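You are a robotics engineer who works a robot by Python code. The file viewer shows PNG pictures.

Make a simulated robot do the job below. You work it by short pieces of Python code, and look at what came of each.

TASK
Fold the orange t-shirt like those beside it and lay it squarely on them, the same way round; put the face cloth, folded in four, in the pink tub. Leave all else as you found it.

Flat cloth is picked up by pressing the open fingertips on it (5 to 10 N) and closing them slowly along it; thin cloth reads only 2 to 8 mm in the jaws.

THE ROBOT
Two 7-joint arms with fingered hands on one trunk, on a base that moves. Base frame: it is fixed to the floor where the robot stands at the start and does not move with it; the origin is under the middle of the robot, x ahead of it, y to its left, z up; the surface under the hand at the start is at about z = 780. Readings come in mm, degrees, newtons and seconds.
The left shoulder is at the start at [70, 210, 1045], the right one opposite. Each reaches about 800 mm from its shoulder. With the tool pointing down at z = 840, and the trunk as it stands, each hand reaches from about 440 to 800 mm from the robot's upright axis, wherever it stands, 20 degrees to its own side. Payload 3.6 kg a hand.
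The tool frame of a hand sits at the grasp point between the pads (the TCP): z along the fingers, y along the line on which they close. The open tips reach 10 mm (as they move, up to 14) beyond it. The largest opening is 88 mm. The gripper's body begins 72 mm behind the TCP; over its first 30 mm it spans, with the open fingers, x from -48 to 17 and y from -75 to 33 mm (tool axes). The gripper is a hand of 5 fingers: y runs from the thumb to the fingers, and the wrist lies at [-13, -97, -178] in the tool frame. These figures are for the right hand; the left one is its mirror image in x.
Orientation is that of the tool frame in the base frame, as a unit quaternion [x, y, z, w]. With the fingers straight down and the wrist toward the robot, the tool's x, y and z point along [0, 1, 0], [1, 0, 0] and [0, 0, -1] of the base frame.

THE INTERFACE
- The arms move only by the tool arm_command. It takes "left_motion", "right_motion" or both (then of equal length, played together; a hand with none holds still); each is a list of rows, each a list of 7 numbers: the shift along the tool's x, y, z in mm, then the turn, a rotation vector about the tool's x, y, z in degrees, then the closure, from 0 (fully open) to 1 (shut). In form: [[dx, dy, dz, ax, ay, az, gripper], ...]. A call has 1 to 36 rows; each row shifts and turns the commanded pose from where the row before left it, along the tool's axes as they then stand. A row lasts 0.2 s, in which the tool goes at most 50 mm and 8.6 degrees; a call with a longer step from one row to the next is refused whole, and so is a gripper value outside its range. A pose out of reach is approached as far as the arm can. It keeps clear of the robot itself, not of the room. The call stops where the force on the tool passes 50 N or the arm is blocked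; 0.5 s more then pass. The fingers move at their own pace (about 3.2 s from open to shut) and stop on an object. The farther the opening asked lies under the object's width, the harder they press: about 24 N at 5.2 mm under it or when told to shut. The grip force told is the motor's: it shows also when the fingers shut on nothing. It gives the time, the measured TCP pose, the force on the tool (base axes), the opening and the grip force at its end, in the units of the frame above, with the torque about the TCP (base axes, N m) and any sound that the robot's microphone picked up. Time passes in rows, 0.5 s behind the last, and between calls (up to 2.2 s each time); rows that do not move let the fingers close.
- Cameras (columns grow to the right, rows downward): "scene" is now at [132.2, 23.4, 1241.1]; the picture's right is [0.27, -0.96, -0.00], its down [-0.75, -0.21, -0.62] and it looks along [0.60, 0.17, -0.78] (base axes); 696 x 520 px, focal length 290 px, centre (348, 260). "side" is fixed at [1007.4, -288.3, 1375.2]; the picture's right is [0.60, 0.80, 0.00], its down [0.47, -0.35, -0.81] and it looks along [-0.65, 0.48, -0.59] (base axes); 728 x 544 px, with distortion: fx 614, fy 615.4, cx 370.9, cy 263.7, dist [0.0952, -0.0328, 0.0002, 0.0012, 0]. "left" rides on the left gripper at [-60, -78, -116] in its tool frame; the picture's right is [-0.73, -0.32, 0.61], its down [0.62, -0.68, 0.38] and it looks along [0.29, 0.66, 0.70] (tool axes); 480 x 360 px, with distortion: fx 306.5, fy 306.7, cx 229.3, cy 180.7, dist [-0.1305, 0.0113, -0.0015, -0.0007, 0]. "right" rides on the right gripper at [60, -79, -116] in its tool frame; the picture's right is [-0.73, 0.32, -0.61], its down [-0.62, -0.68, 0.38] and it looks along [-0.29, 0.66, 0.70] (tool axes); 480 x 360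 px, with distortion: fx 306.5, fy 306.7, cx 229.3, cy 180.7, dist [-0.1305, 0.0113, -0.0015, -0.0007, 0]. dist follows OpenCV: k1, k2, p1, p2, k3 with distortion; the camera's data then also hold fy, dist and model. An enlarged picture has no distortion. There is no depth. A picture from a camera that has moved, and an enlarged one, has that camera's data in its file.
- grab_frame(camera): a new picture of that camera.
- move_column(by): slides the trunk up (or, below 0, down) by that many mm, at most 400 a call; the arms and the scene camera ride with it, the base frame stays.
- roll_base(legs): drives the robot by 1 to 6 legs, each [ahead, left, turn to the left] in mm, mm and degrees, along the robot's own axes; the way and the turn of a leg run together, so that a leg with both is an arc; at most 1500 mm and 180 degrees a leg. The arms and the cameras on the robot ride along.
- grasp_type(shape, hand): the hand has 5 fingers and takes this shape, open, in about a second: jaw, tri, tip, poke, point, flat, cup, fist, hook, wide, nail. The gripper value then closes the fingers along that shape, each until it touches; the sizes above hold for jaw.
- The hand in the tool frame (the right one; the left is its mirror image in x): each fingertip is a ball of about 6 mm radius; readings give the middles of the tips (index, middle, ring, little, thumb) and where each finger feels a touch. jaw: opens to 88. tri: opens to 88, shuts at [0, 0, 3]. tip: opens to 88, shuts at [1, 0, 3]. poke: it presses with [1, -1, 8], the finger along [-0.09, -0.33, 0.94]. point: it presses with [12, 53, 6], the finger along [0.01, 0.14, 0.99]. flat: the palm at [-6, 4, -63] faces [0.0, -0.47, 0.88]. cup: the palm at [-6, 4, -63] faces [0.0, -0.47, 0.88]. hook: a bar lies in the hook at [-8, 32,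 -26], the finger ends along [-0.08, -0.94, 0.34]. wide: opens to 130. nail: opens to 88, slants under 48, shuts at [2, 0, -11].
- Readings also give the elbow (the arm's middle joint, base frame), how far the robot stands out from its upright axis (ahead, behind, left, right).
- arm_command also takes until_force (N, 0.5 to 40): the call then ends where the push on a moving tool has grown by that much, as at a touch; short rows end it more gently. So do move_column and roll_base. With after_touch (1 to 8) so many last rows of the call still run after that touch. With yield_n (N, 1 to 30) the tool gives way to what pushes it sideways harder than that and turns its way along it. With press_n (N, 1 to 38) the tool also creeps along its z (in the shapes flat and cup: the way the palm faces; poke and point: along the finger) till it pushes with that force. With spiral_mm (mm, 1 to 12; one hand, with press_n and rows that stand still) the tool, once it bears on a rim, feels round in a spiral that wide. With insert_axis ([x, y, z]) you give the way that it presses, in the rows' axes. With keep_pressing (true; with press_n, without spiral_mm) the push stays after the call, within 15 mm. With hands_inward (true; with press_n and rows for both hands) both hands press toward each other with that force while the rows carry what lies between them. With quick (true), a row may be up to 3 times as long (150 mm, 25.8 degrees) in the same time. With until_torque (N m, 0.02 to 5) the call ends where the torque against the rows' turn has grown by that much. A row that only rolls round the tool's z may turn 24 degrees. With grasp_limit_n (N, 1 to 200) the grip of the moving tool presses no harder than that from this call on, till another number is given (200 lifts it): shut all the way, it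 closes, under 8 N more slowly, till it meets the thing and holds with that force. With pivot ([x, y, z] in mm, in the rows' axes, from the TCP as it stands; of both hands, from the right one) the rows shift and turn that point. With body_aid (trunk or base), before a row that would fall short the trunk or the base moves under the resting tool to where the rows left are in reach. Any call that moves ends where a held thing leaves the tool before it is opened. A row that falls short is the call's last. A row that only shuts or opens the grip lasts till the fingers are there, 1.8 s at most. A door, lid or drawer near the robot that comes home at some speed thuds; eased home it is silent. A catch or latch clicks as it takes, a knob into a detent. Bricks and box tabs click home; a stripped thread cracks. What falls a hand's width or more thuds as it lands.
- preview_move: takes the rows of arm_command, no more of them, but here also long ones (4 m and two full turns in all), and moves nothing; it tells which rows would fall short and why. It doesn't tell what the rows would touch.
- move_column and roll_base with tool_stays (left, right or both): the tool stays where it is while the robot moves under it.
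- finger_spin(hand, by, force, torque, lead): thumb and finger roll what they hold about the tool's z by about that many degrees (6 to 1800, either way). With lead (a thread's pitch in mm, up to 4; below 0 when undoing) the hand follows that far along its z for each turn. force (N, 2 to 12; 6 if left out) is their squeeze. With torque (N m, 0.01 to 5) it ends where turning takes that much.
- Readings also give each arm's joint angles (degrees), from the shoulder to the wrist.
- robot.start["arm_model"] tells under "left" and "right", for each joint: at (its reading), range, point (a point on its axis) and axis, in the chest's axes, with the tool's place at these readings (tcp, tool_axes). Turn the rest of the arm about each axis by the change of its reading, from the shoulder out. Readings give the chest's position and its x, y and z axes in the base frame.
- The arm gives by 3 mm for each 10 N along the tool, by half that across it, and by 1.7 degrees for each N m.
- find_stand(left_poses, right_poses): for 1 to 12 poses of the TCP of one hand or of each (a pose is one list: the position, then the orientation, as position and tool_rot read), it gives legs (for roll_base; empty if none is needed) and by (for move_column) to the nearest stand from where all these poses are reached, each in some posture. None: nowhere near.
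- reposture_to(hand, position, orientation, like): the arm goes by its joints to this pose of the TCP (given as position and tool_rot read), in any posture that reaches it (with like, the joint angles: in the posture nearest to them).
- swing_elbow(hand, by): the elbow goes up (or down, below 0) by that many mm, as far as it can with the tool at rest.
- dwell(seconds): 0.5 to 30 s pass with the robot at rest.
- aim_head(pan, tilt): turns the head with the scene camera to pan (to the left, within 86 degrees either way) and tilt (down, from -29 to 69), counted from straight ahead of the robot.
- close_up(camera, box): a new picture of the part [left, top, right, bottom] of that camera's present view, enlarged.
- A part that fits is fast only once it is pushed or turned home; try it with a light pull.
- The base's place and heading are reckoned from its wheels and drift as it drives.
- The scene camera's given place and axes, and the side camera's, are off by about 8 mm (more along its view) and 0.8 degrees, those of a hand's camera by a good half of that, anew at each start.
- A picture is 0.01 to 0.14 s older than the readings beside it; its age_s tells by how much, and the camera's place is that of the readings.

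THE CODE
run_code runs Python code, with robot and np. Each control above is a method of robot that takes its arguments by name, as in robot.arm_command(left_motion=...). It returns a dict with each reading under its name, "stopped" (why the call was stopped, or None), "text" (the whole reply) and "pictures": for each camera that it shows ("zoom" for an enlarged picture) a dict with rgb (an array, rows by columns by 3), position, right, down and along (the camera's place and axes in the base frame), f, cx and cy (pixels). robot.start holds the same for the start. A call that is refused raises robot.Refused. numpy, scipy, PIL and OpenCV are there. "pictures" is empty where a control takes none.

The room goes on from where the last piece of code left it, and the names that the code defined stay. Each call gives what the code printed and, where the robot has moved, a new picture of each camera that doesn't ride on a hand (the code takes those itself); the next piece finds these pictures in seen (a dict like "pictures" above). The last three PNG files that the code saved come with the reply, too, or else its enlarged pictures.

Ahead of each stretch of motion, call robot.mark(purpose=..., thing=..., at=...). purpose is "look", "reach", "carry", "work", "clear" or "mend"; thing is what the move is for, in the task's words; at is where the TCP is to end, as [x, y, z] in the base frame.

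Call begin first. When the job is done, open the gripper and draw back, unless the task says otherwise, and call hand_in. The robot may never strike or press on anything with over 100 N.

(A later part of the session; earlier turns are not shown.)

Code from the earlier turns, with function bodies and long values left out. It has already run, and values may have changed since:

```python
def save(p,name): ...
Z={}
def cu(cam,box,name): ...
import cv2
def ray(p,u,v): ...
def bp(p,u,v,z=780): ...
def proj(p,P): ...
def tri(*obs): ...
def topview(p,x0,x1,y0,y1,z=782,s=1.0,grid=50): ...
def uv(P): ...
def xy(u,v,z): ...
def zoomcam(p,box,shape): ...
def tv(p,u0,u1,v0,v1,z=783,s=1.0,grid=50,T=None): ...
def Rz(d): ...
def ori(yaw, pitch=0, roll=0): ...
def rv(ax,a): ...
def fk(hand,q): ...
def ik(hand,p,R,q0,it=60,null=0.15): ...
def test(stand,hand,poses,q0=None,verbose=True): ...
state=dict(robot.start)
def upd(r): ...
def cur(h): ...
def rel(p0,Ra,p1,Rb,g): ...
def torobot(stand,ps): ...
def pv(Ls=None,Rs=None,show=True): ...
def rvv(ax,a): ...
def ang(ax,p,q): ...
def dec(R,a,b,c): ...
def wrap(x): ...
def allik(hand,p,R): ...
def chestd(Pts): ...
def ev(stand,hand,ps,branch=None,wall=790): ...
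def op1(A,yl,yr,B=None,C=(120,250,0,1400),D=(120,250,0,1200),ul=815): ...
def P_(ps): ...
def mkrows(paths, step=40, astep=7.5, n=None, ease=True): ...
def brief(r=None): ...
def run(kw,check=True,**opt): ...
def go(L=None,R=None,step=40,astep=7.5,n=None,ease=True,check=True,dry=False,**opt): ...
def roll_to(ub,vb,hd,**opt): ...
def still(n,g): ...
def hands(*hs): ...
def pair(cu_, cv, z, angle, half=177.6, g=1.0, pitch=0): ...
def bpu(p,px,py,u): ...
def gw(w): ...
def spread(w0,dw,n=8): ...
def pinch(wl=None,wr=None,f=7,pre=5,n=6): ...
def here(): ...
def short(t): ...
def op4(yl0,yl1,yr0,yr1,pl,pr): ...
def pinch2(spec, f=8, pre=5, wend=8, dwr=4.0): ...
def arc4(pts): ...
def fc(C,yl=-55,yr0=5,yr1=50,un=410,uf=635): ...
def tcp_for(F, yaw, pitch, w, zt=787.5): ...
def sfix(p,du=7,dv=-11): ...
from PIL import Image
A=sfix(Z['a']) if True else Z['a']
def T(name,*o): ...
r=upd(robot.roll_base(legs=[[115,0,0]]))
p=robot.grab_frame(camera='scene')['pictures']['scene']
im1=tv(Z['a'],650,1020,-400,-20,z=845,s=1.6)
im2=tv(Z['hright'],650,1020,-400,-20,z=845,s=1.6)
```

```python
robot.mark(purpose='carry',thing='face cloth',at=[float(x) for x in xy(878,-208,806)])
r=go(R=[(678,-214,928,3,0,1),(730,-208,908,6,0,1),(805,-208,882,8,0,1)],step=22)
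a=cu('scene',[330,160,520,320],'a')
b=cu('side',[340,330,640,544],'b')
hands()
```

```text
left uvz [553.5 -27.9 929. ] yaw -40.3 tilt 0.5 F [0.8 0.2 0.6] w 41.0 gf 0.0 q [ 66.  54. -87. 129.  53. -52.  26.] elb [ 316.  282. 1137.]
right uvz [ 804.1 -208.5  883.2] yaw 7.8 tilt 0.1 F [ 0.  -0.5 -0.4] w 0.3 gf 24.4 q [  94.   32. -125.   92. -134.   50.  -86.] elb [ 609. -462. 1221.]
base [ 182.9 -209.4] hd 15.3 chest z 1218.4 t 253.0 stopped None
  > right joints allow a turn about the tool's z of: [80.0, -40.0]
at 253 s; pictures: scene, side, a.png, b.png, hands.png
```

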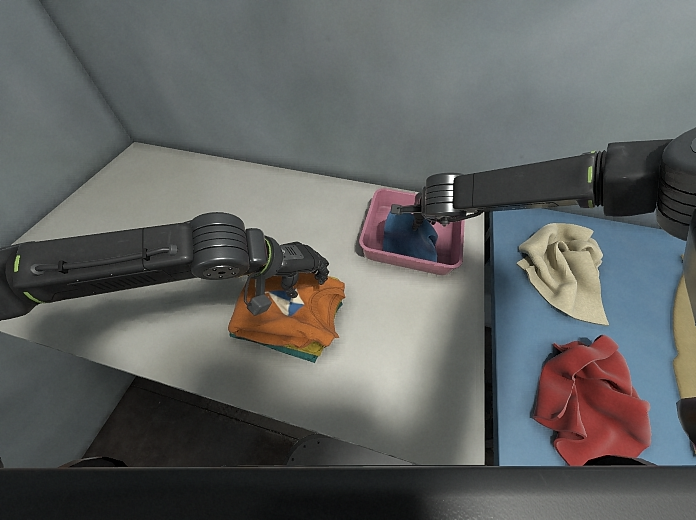

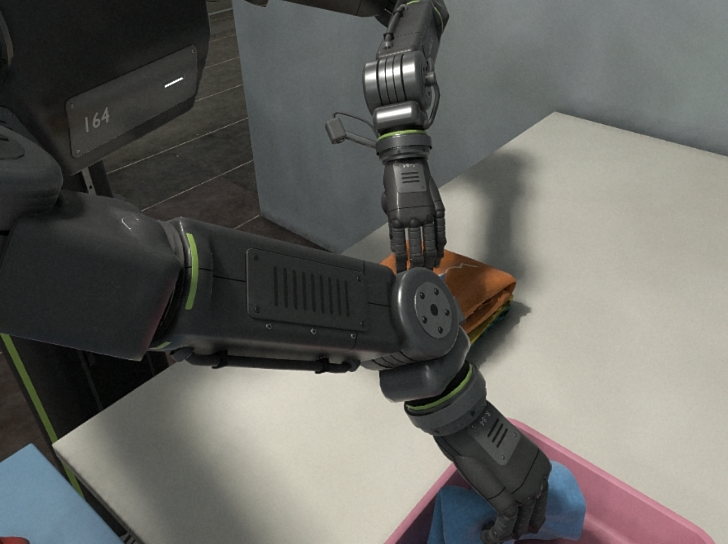

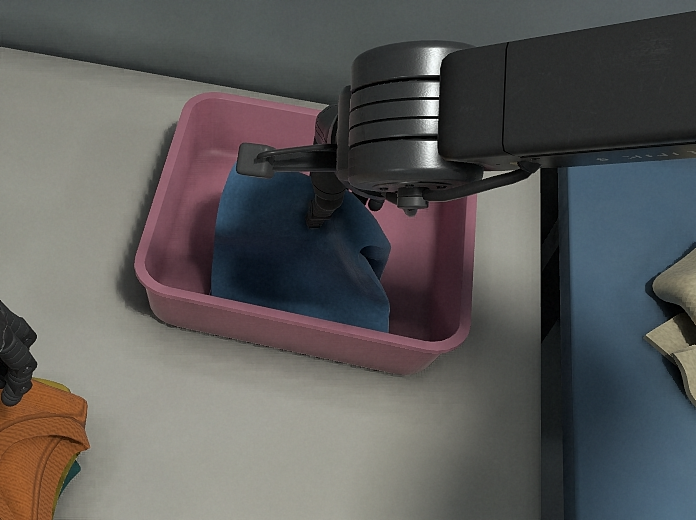

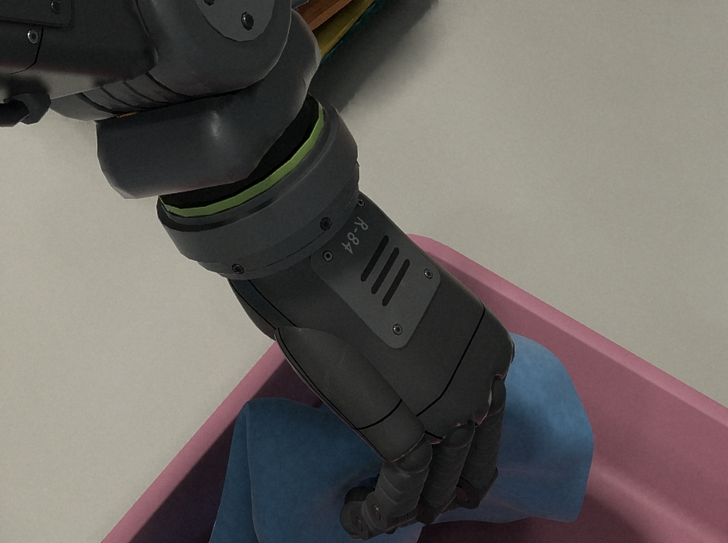

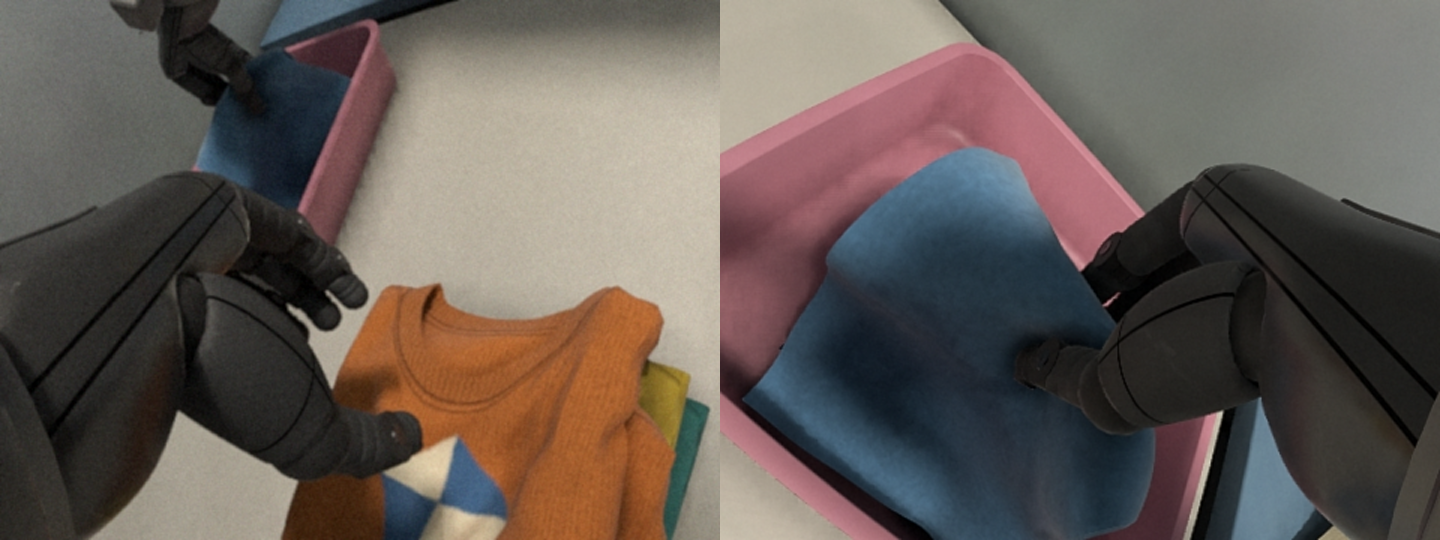

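```python
h=Z['hright']
for z in (790,800,810): print(z, uv(bp(h,25/1.5,400/1.5,z)), uv(bp(h,205/1.5,530/1.5,z)))
r=go(R=[(845,-208,852,6,0,1),(880,-208,812,4,0,1)],step=15)
a=cu('scene',[330,160,520,320],'a')
hands()
```

```text
790 [ 750.3 -144.3  790. ] [ 756.4 -235.8  790. ]
800 [ 748.7 -145.   800. ] [ 754.6 -232.2  800. ]
810 [ 747.1 -145.8  810. ] [ 752.7 -228.6  810. ]
left uvz [553.2 -27.8 929.1] yaw -40.3 tilt 0.5 F [0.7 0.5 0.7] w 41.0 gf 0.0 q [ 66.  54. -87. 129.  53. -52.  26.] elb [ 316.  282. 1137.]
right uvz [ 879.9 -207.7  812.6] yaw 4.1 tilt 0.2 F [-0.1 -0.1  1.2] w 0.3 gf 24.2 q [  81.   20. -124.   58. -124.   37.  -97.] elb [ 610. -399. 1157.]
base [ 182.9 -209.4] hd 15.3 chest z 1218.4 t 255.8 stopped None
  > right joints allow a turn about the tool's z of: [50.0, -20.0]
at 256 s; pictures: scene, side, a.png, hands.png
```

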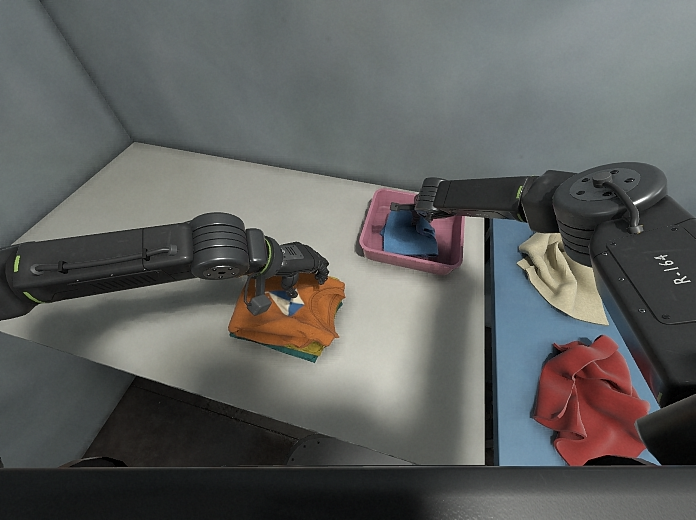

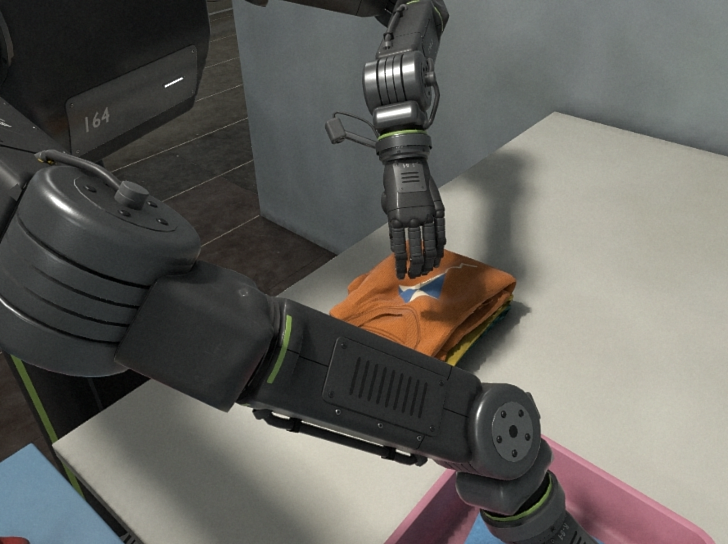

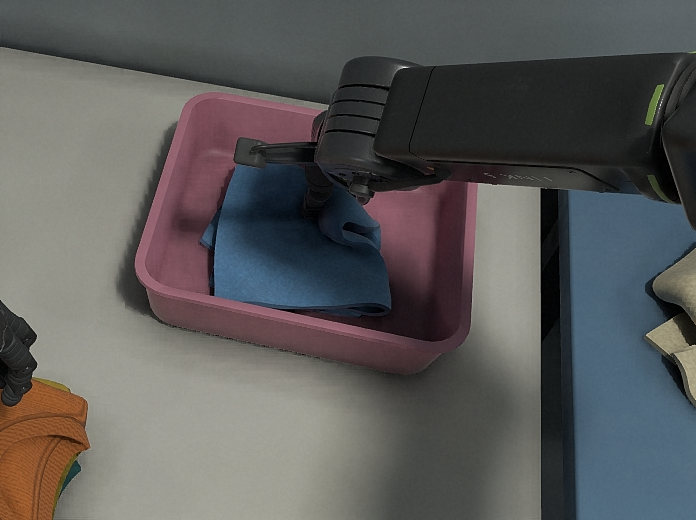

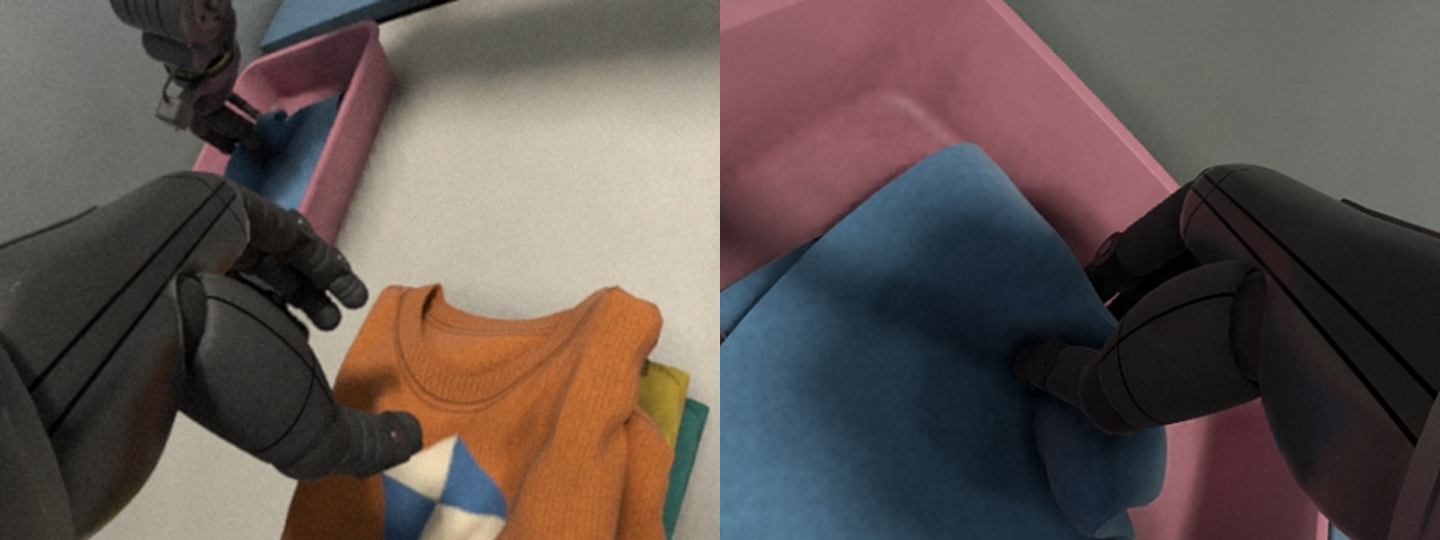

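```python
a=cu('scene',[372,195,452,267],'a')
b=cu('right',[0,60,240,360],'b')
im1=tv(Z['a'],730,960,-330,-90,z=795,s=2.6); im2=tv(Z['hright'],730,960,-330,-90,z=795,s=2.6)
Image.fromarray(np.hstack([im1,im2])).save('tv.png')
```

```text
at 256 s; pictures: a.png, b.png, tv.png
```

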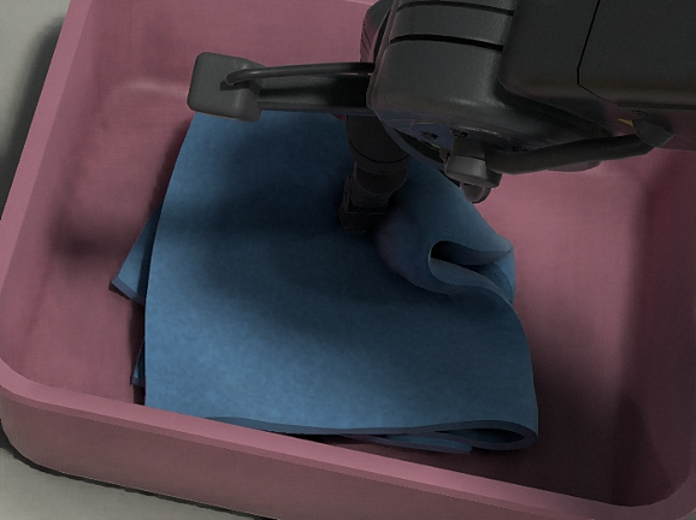

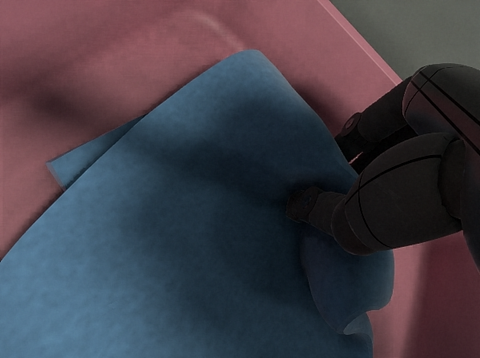

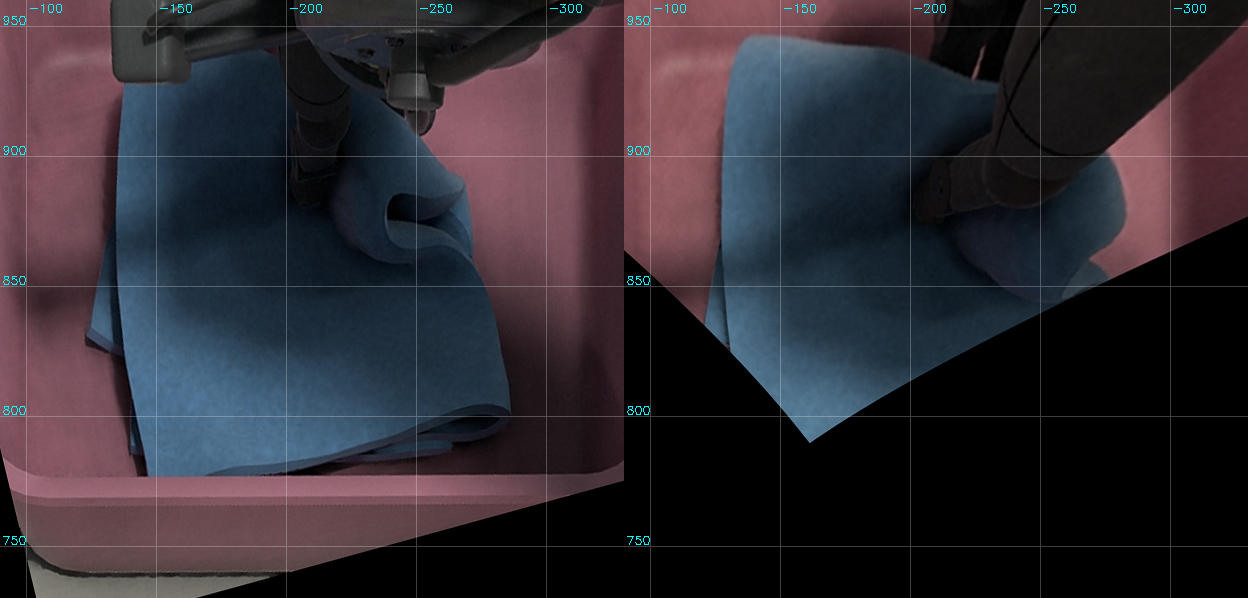

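```python
robot.mark(purpose='clear',thing='face cloth',at=[float(x) for x in xy(865,-208,905)])
r=go(R=[(882,-208,812,3,0,0.75),(882,-208,818,2,0,0.1)],n=13,ease=False)
a=cu('scene',[372,195,452,267],'a')
hands('right')
```

```text
left uvz [553.4 -27.8 929.1] yaw -40.3 tilt 0.5 F [0.3 0.6 0.3] w 41.0 gf 0.1 q [ 66.  54. -87. 129.  53. -52.  26.] elb [ 316.  282. 1137.]
right uvz [ 882.  -208.   817.5] yaw 2.0 tilt 0.0 F [ 0.1 -0.4  0. ] w 79.4 gf 0.3 q [  82.   20. -124.   58. -123.   39.  -97.] elb [ 610. -397. 1159.]
base [ 182.9 -209.4] hd 15.3 chest z 1218.4 t 259.6 stopped None
  > right joints allow a turn about the tool's z of: [50.0, -20.0]
at 260 s; pictures: scene, side, a.png, hands.png
```

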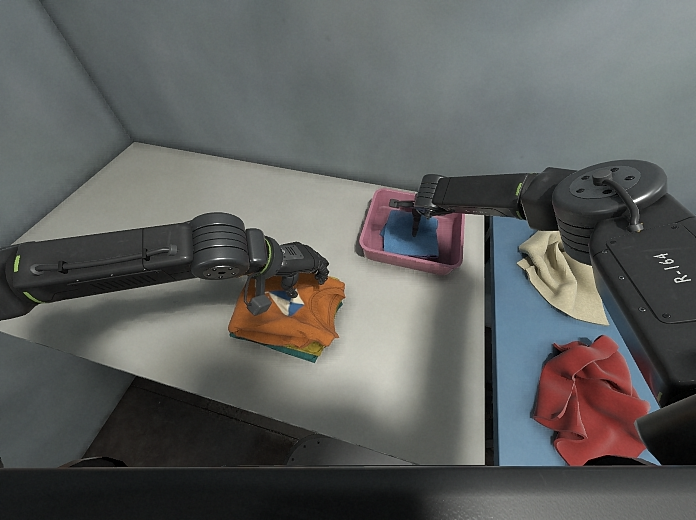

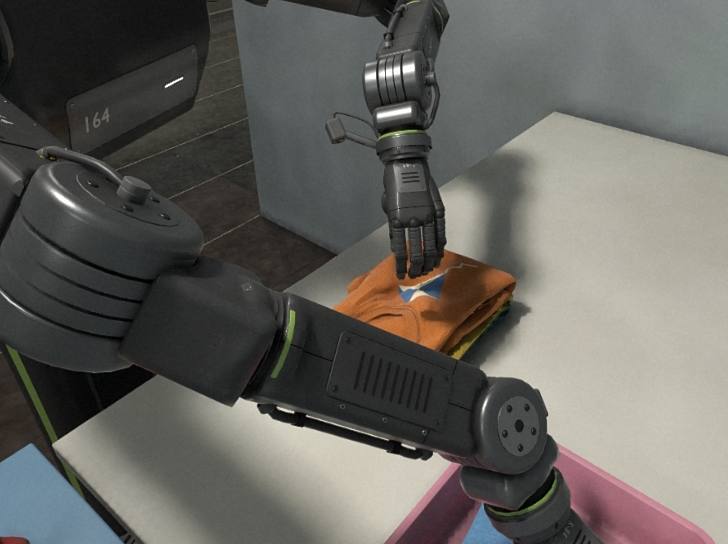

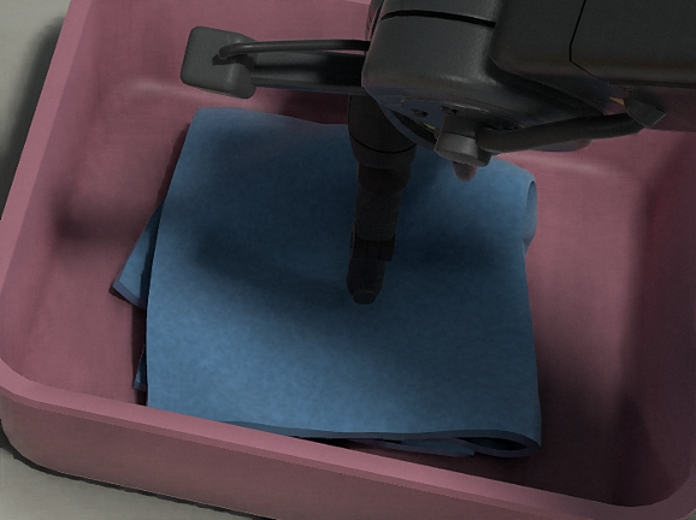

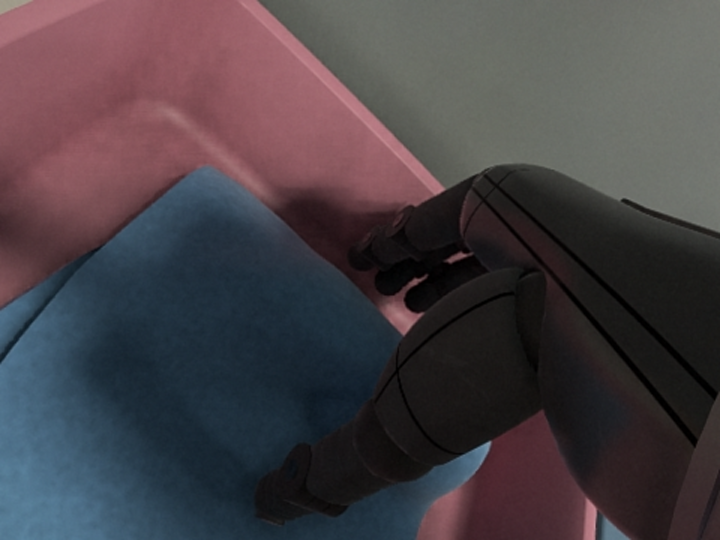

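```python
robot.mark(purpose='clear',thing='face cloth',at=[float(x) for x in xy(825,-185,895)])
r=go(R=[(872,-205,850,2,0,0.1),(825,-185,895,2,0,0.3)],step=25)
a=cu('scene',[372,195,452,267],'a')
hands()
im1=tv(Z['a'],730,960,-330,-90,z=797,s=2.6); im2=tv(Z['hright'],730,960,-330,-90,z=797,s=2.6)
Image.fromarray(np.hstack([im1,im2])).save('tv.png')
```

```text
left uvz [553.5 -27.8 929. ] yaw -40.3 tilt 0.5 F [0.4 0.4 0.6] w 41.0 gf 0.1 q [ 66.  54. -87. 129.  53. -52.  26.] elb [ 316.  282. 1136.]
right uvz [ 824.7 -185.1  895.3] yaw 1.9 tilt 0.2 F [ 0.8 -0.4 -0.5] w 60.5 gf 0.1 q [  95.   26. -125.   85. -127.   52.  -85.] elb [ 614. -427. 1225.]
base [ 182.9 -209.4] hd 15.3 chest z 1217.3 t 261.1 stopped None
  > right joints allow a turn about the tool's z of: [70.0, -40.0]
at 261 s; pictures: scene, side, a.png, hands.png, tv.png
```

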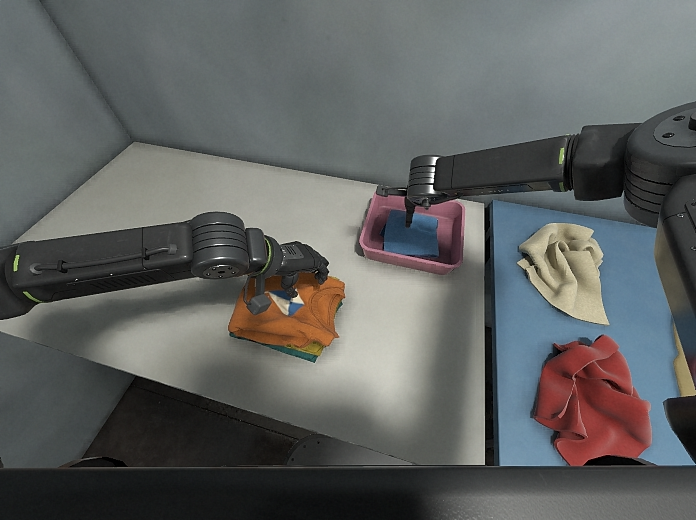

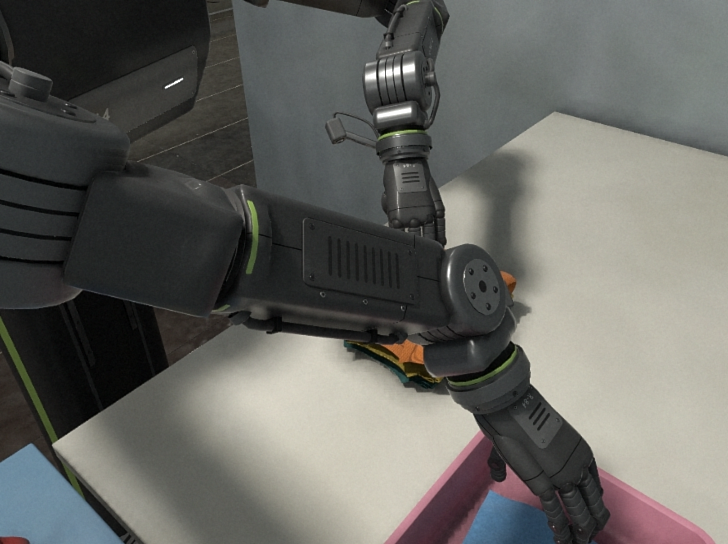

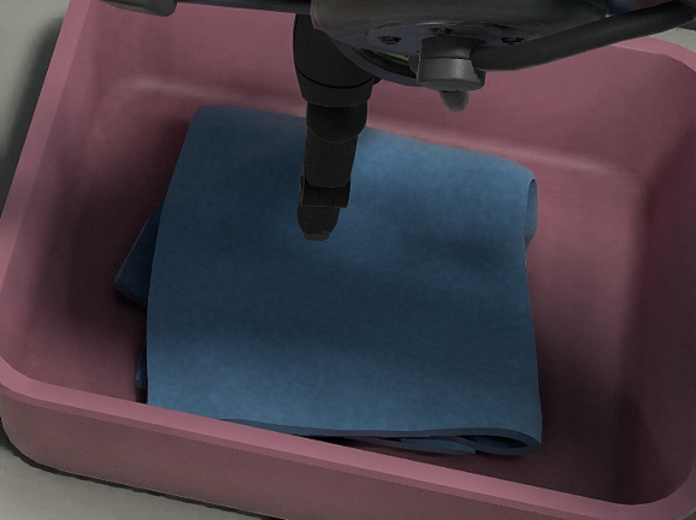

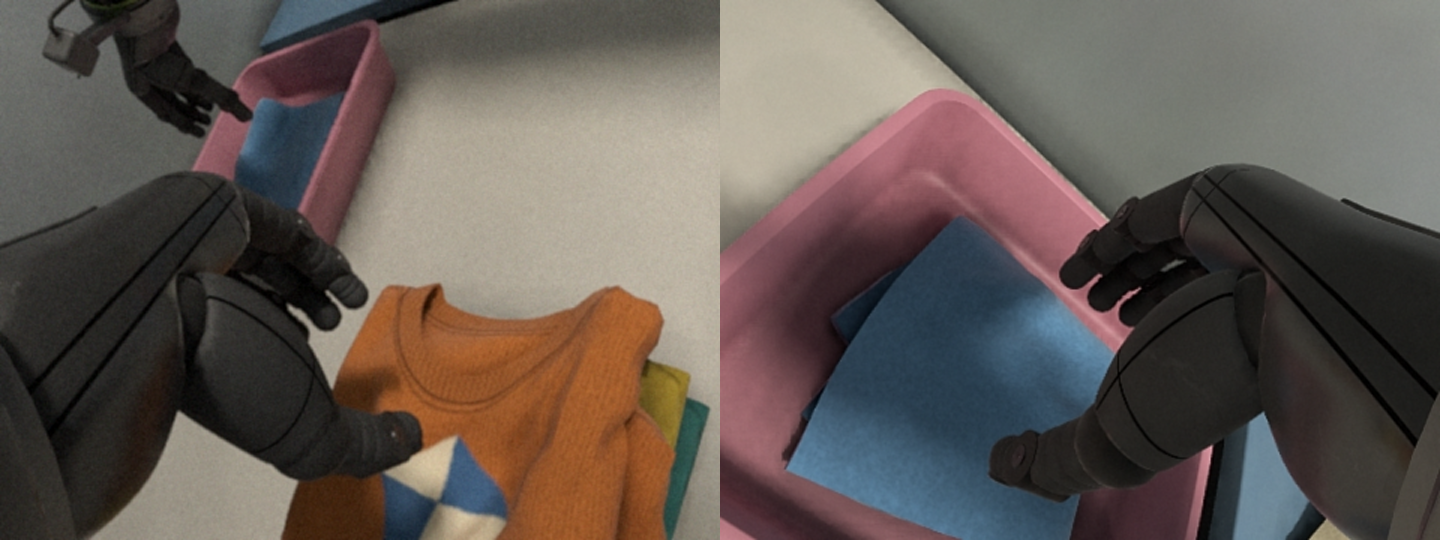

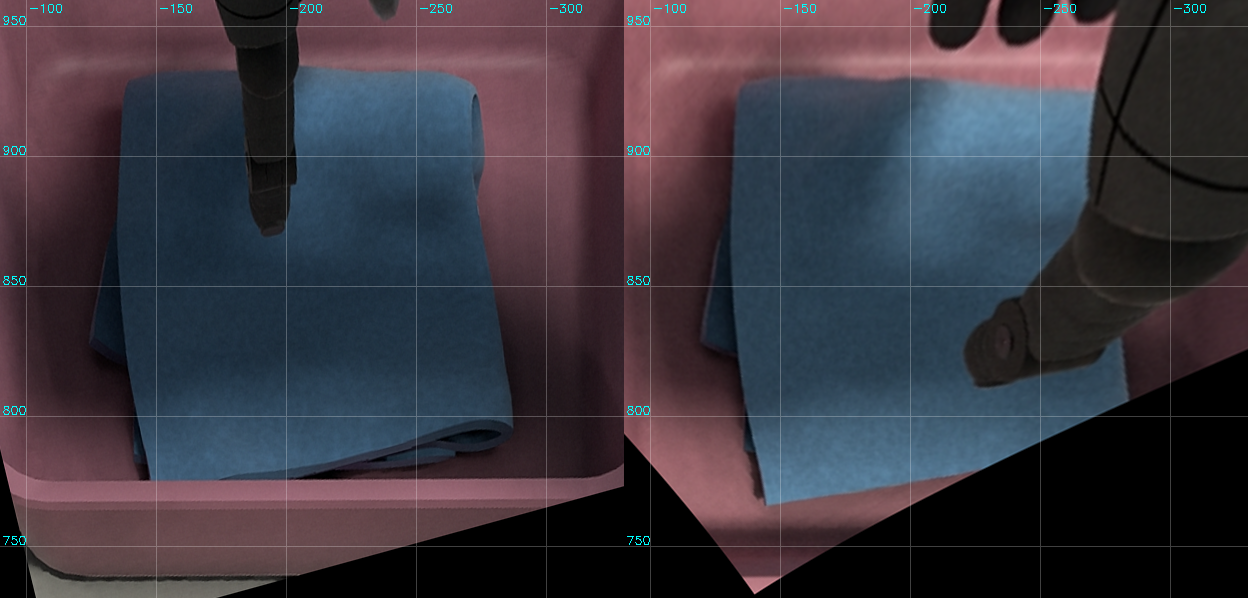

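```python
b=cu('right',[20,130,200,330],'b')
c=cu('scene',[374,222,414,262],'c')
d=cu('scene',[405,228,445,268],'d')
def big(p,name,g=0.6,s=1):
    im=(255*(p['rgb']/255.)**g).astype(np.uint8)
    if s!=1: im=cv2.resize(im,None,fx=s,fy=s,interpolation=cv2.INTER_CUBIC)
    Image.fromarray(im).save(name+'.png')
big(b,'b',0.55,2);big(c,'c',0.55);big(d,'d',0.55)
print(b['rgb'].shape,c['rgb'].shape)
```

```text
(358, 480, 3) (520, 696, 3)
at 261 s; pictures: b.png, c.png, d.png
```

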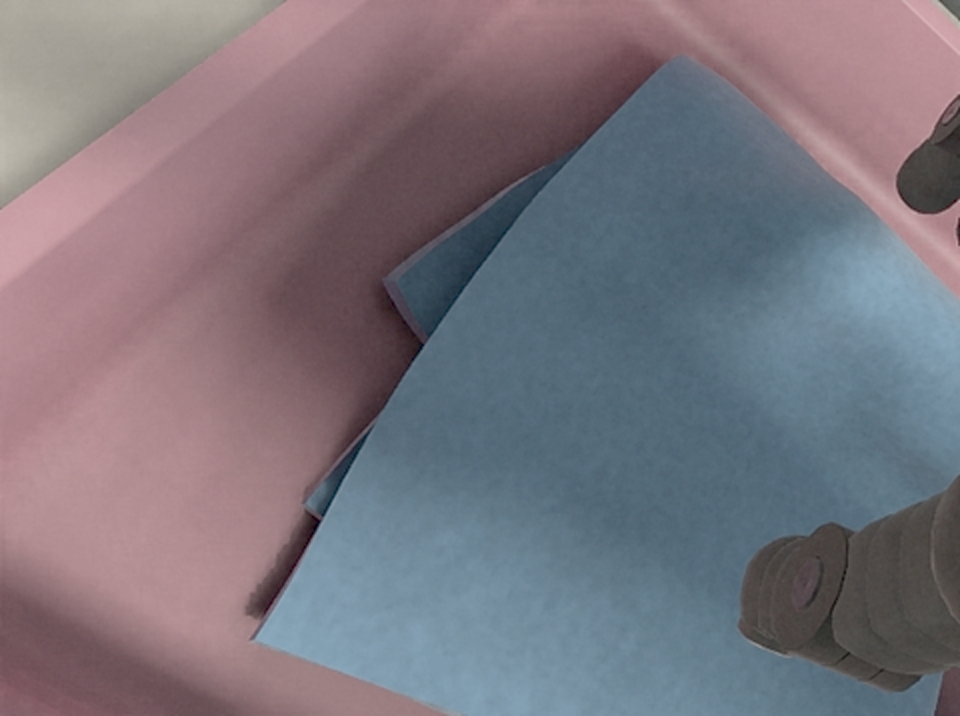

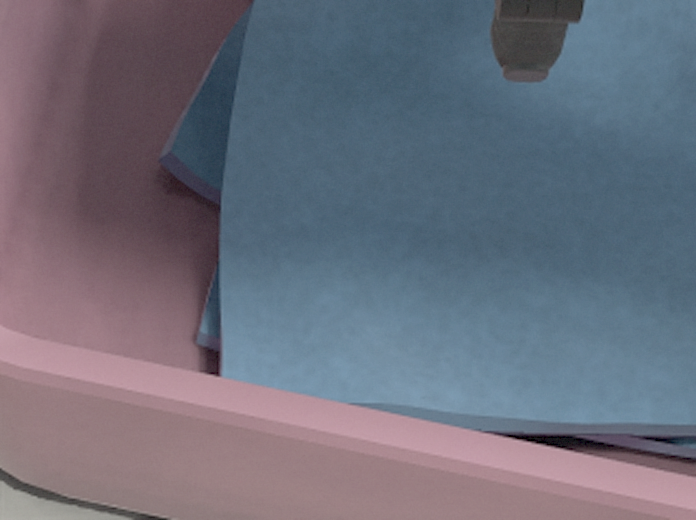

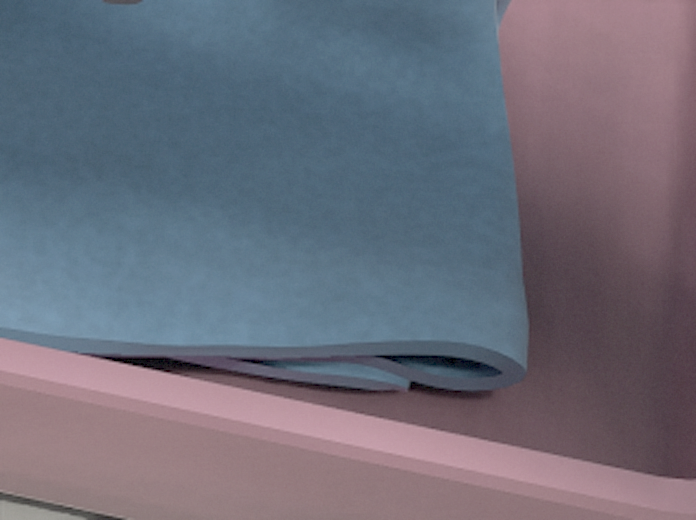

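```python
Z['b1']=Z['b']; Z['h1']=Z['hright']; Z['c1']=Z['c']; Z['d1']=Z['d']
robot.mark(purpose='clear',thing='face cloth',at=[float(x) for x in xy(725,-245,895)])
r=go(R=[(725,-245,895,2,0,0.3)],step=30)
hands('right')
h=Z['hright']
q=proj(h,np.array([xy(800,-135,795),xy(787,-263,790)])); print(q)
b=cu('right',[int(q[0,0]-55),int(q[0,1]-50),int(q[0,0]+75),int(q[0,1]+50)],'b')
c=cu('right',[int(q[1,0]-70),int(q[1,1]-60),int(q[1,0]+50),int(q[1,1]+30)],'c')
big(b,'b',0.55,2);big(c,'c',0.55,2)
```

```text
left uvz [553.5 -28.1 929.1] yaw -40.3 tilt 0.5 F [0.5 0.5 0.8] w 41.0 gf 0.0 q [ 66.  54. -87. 129.  53. -52.  26.] elb [ 316.  282. 1136.]
right uvz [ 724.7 -245.   895.7] yaw 2.0 tilt 0.2 F [-0.1 -0.3  0.2] w 60.5 gf 0.1 q [  98.   40. -128.  114. -141.   63.  -71.] elb [ 596. -505. 1234.]
base [ 182.9 -209.4] hd 15.4 chest z 1217.3 t 262.7 stopped None
  > right joints allow a turn about the tool's z of: [100.0, -50.0]
[[ 87.3 114.4]
 [193.5 225.3]]
at 263 s; pictures: scene, side, hands.png, b.png, c.png
```

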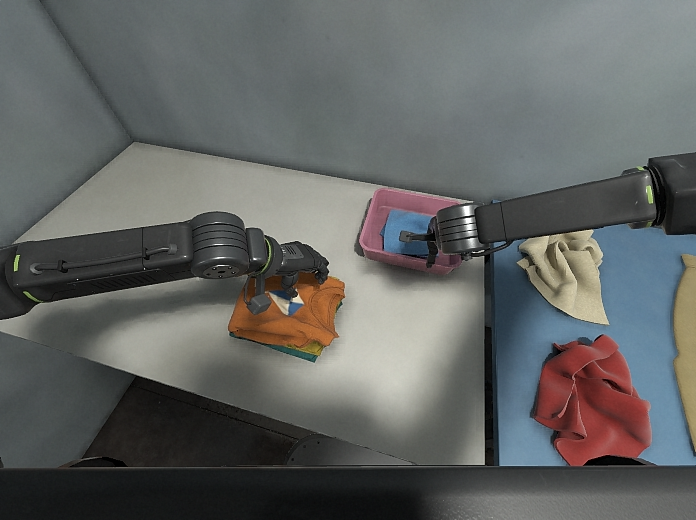

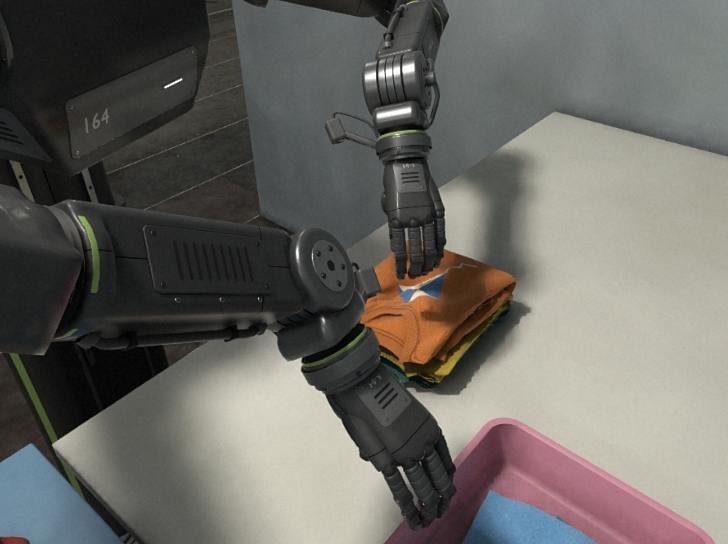

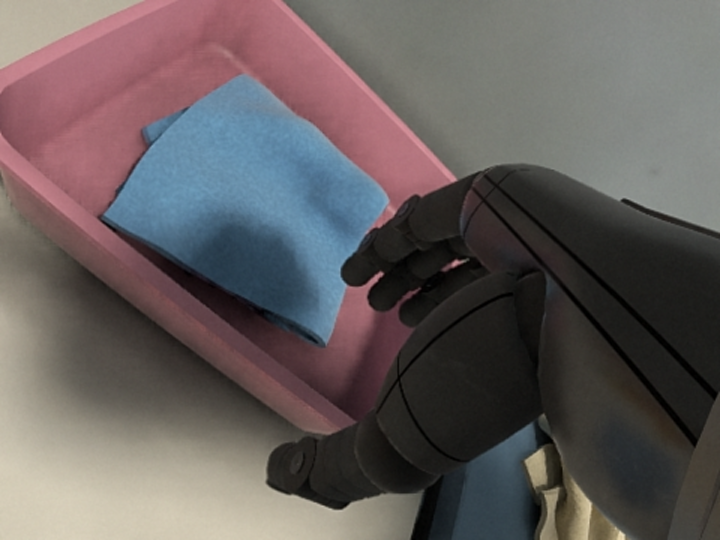

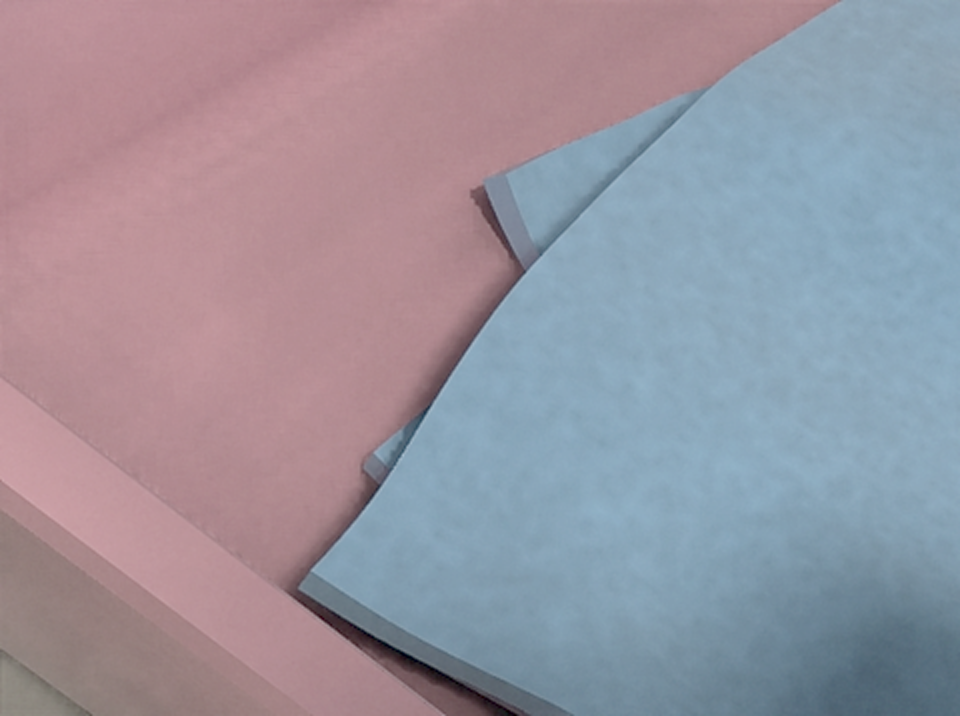

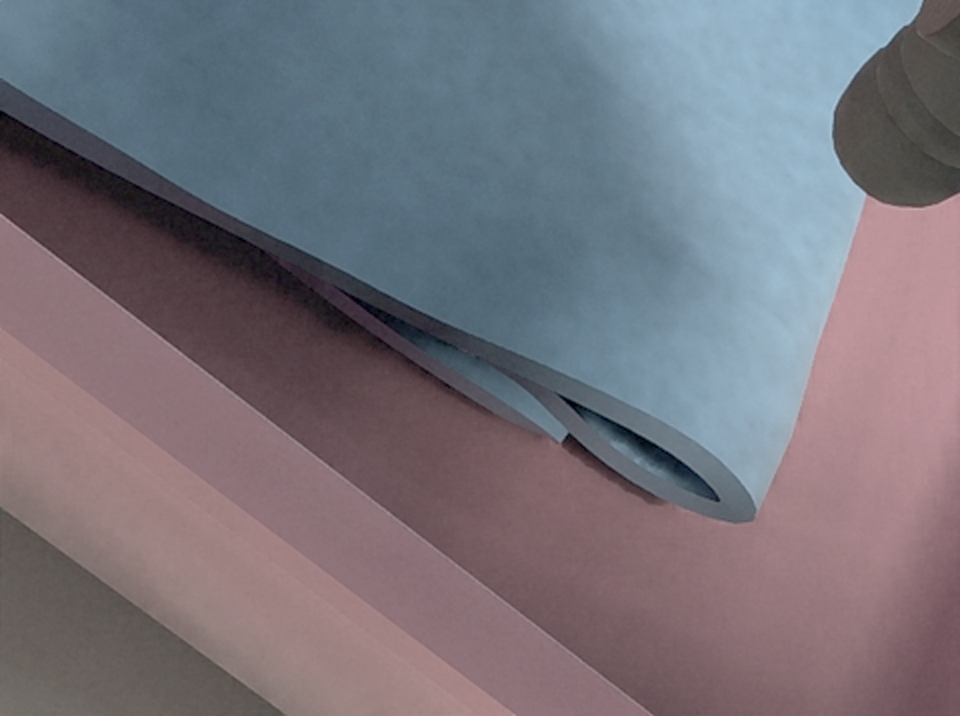

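```python
def T(name,*o):
    X,res=tri(*o); print(name,uv(X),res); return uv(X)
b1=Z['b1']; b2=Z['b']; c2=Z['c']
T('short top',(b1,397/2,284/2),(b2,505/2,175/2))
T('short bot',(b1,384/2,280/2),(b2,484/2,183/2))
T('mid',(b1,303/2,505/2),(b2,363/2,465/2))
T('top',(b1,256/2,638/2),(b2,310/2,573/2))
T('top bot',(b1,251/2,640/2),(b2,297/2,590/2))
T('right',(Z['d1'],410,386),(c2,561,442)) if False else None
T('right',(Z['d1'],410,386),(c2,561/2,442/2))
T('loop',(Z['d1'],527,372),(c2,757/2,515/2))
T('ridge left',(Z['h1'],(960-720)/1.5,217/1.5),(Z['hright'],243/1.5,74/1.5))
for z in (783,787): print(uv(bp(c2,561/2,442/2,z)), uv(bp(c2,270/2,252/2,z+8)))
s=cu('side',[440,450,640,544],'s'); big(s,'s',0.6)
a=cu('scene',[372,195,452,267],'a'); big(a,'a',0.6)
e=cu('right',[60,30,280,240],'e'); big(e,'e',1.0,2)
```

```text
short top [ 828.6 -121.8  798. ] [0.5 0.5]
short bot [ 830.  -119.3  792.3] [0.3 0.3]
mid [ 788.  -136.5  788.9] [0.5 0.5]
top [ 765.7 -144.3  800.4] [0.4 0.4]
top bot [ 765.5 -144.1  796.4] [0.5 0.5]
right [ 806.2 -268.9  767.1] [1.8 1.8]
loop [ 805.  -289.9  782.6] [0.9 0.9]
ridge left [ 914.  -134.1  809.3] [1.5 1.5]
[ 793.9 -262.6  783. ] [ 784.  -220.8  791. ]
[ 791.3 -261.3  787. ] [ 781.5 -220.2  795. ]
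at 263 s; pictures: s.png, a.png, e.png
```

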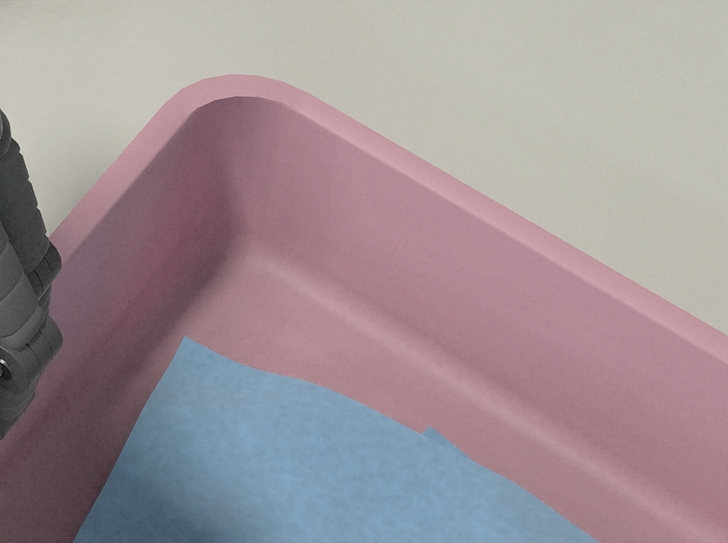

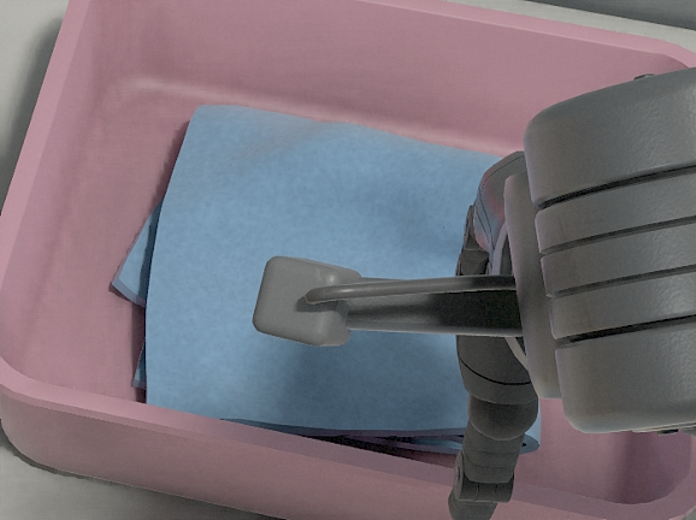

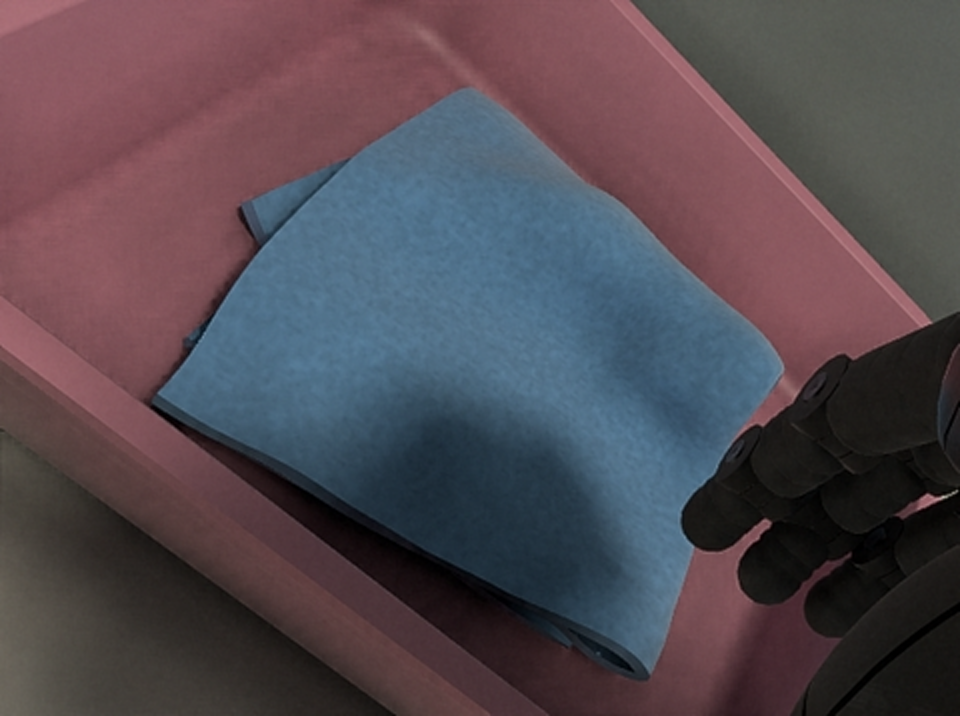

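```python
g=gw(80); print(g)
go(R=[(830,-205,885,0,-3,g),(880,-195,850,0,-7,g),(881,-195,820,0,-8,g)],step=30,dry=True)
pv(None,[(here(),(881,-195,800,0,-8)),(here(),(888,-195,800,0,-10))])
```

```text
0.08883826879271073
8 rows
every row is in reach
every row is in reach
at 263 s; pictures: scene, side
```

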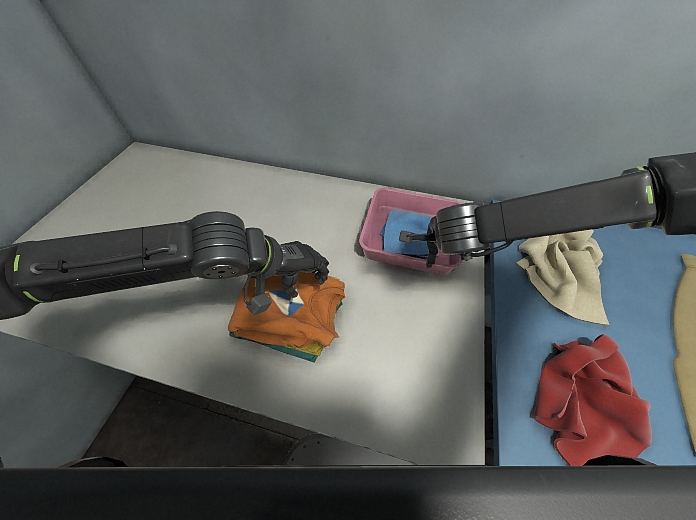

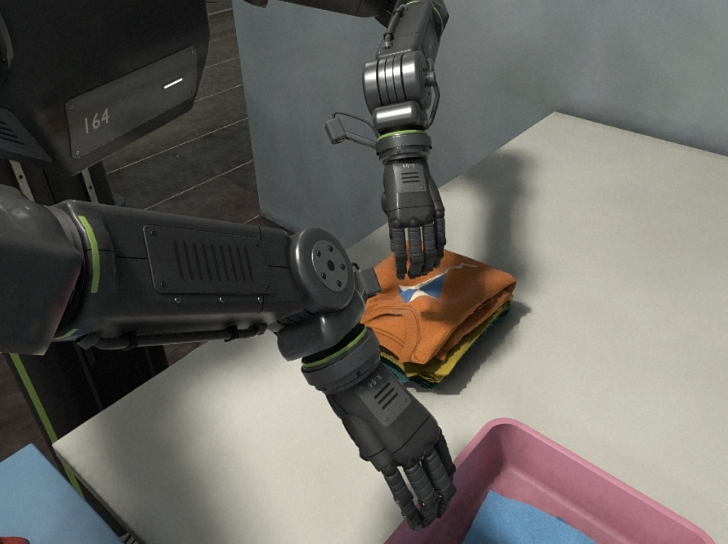

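```python
robot.mark(purpose='mend',thing='face cloth',at=[float(x) for x in xy(881,-195,804)])
g=gw(82)
r=go(R=[(830,-205,885,0,-3,g),(878,-195,852,0,-7,g),(881,-195,826,0,-8,g)],step=26)
hands('right')
h=Z['hright']
a=cu('right',[120,80,320,230],'a'); big(a,'a',0.7,2)
print(state['right_fingertips'])
for z in (797,802,807):
    pass
im1=tv(Z['h1'],860,980,-300,-90,z=803,s=3,grid=10); im2=tv(h,860,980,-300,-90,z=803,s=3,grid=10)
Image.fromarray(np.hstack([im1,im2])).save('tv.png')
```

```text
left uvz [553.3 -27.7 929.1] yaw -40.3 tilt 0.5 F [0.6 0.1 0.5] w 41.0 gf 0.0 q [ 66.  54. -87. 129.  53. -52.  26.] elb [ 316.  282. 1136.]
right uvz [ 881.2 -194.8  825.5] yaw 0.2 tilt 8.1 F [ 0.2 -1.1 -0.9] w 81.2 gf 0.1 q [  81.   16. -121.   48. -104.   43. -115.] elb [ 609. -373. 1156.]
base [ 182.9 -209.4] hd 15.3 chest z 1216.6 t 265.2 stopped None
  > right joints allow a turn about the tool's z of: [30.0, -30.0]
[[5.5, 46.8, 3.0], [-9.0, 47.1, 3.5], [-22.0, 47.5, -0.3], [-36.0, 46.1, -14.8], [0.0, -48.0, 2.0]]
at 265 s; pictures: scene, side, hands.png, a.png, tv.png
```

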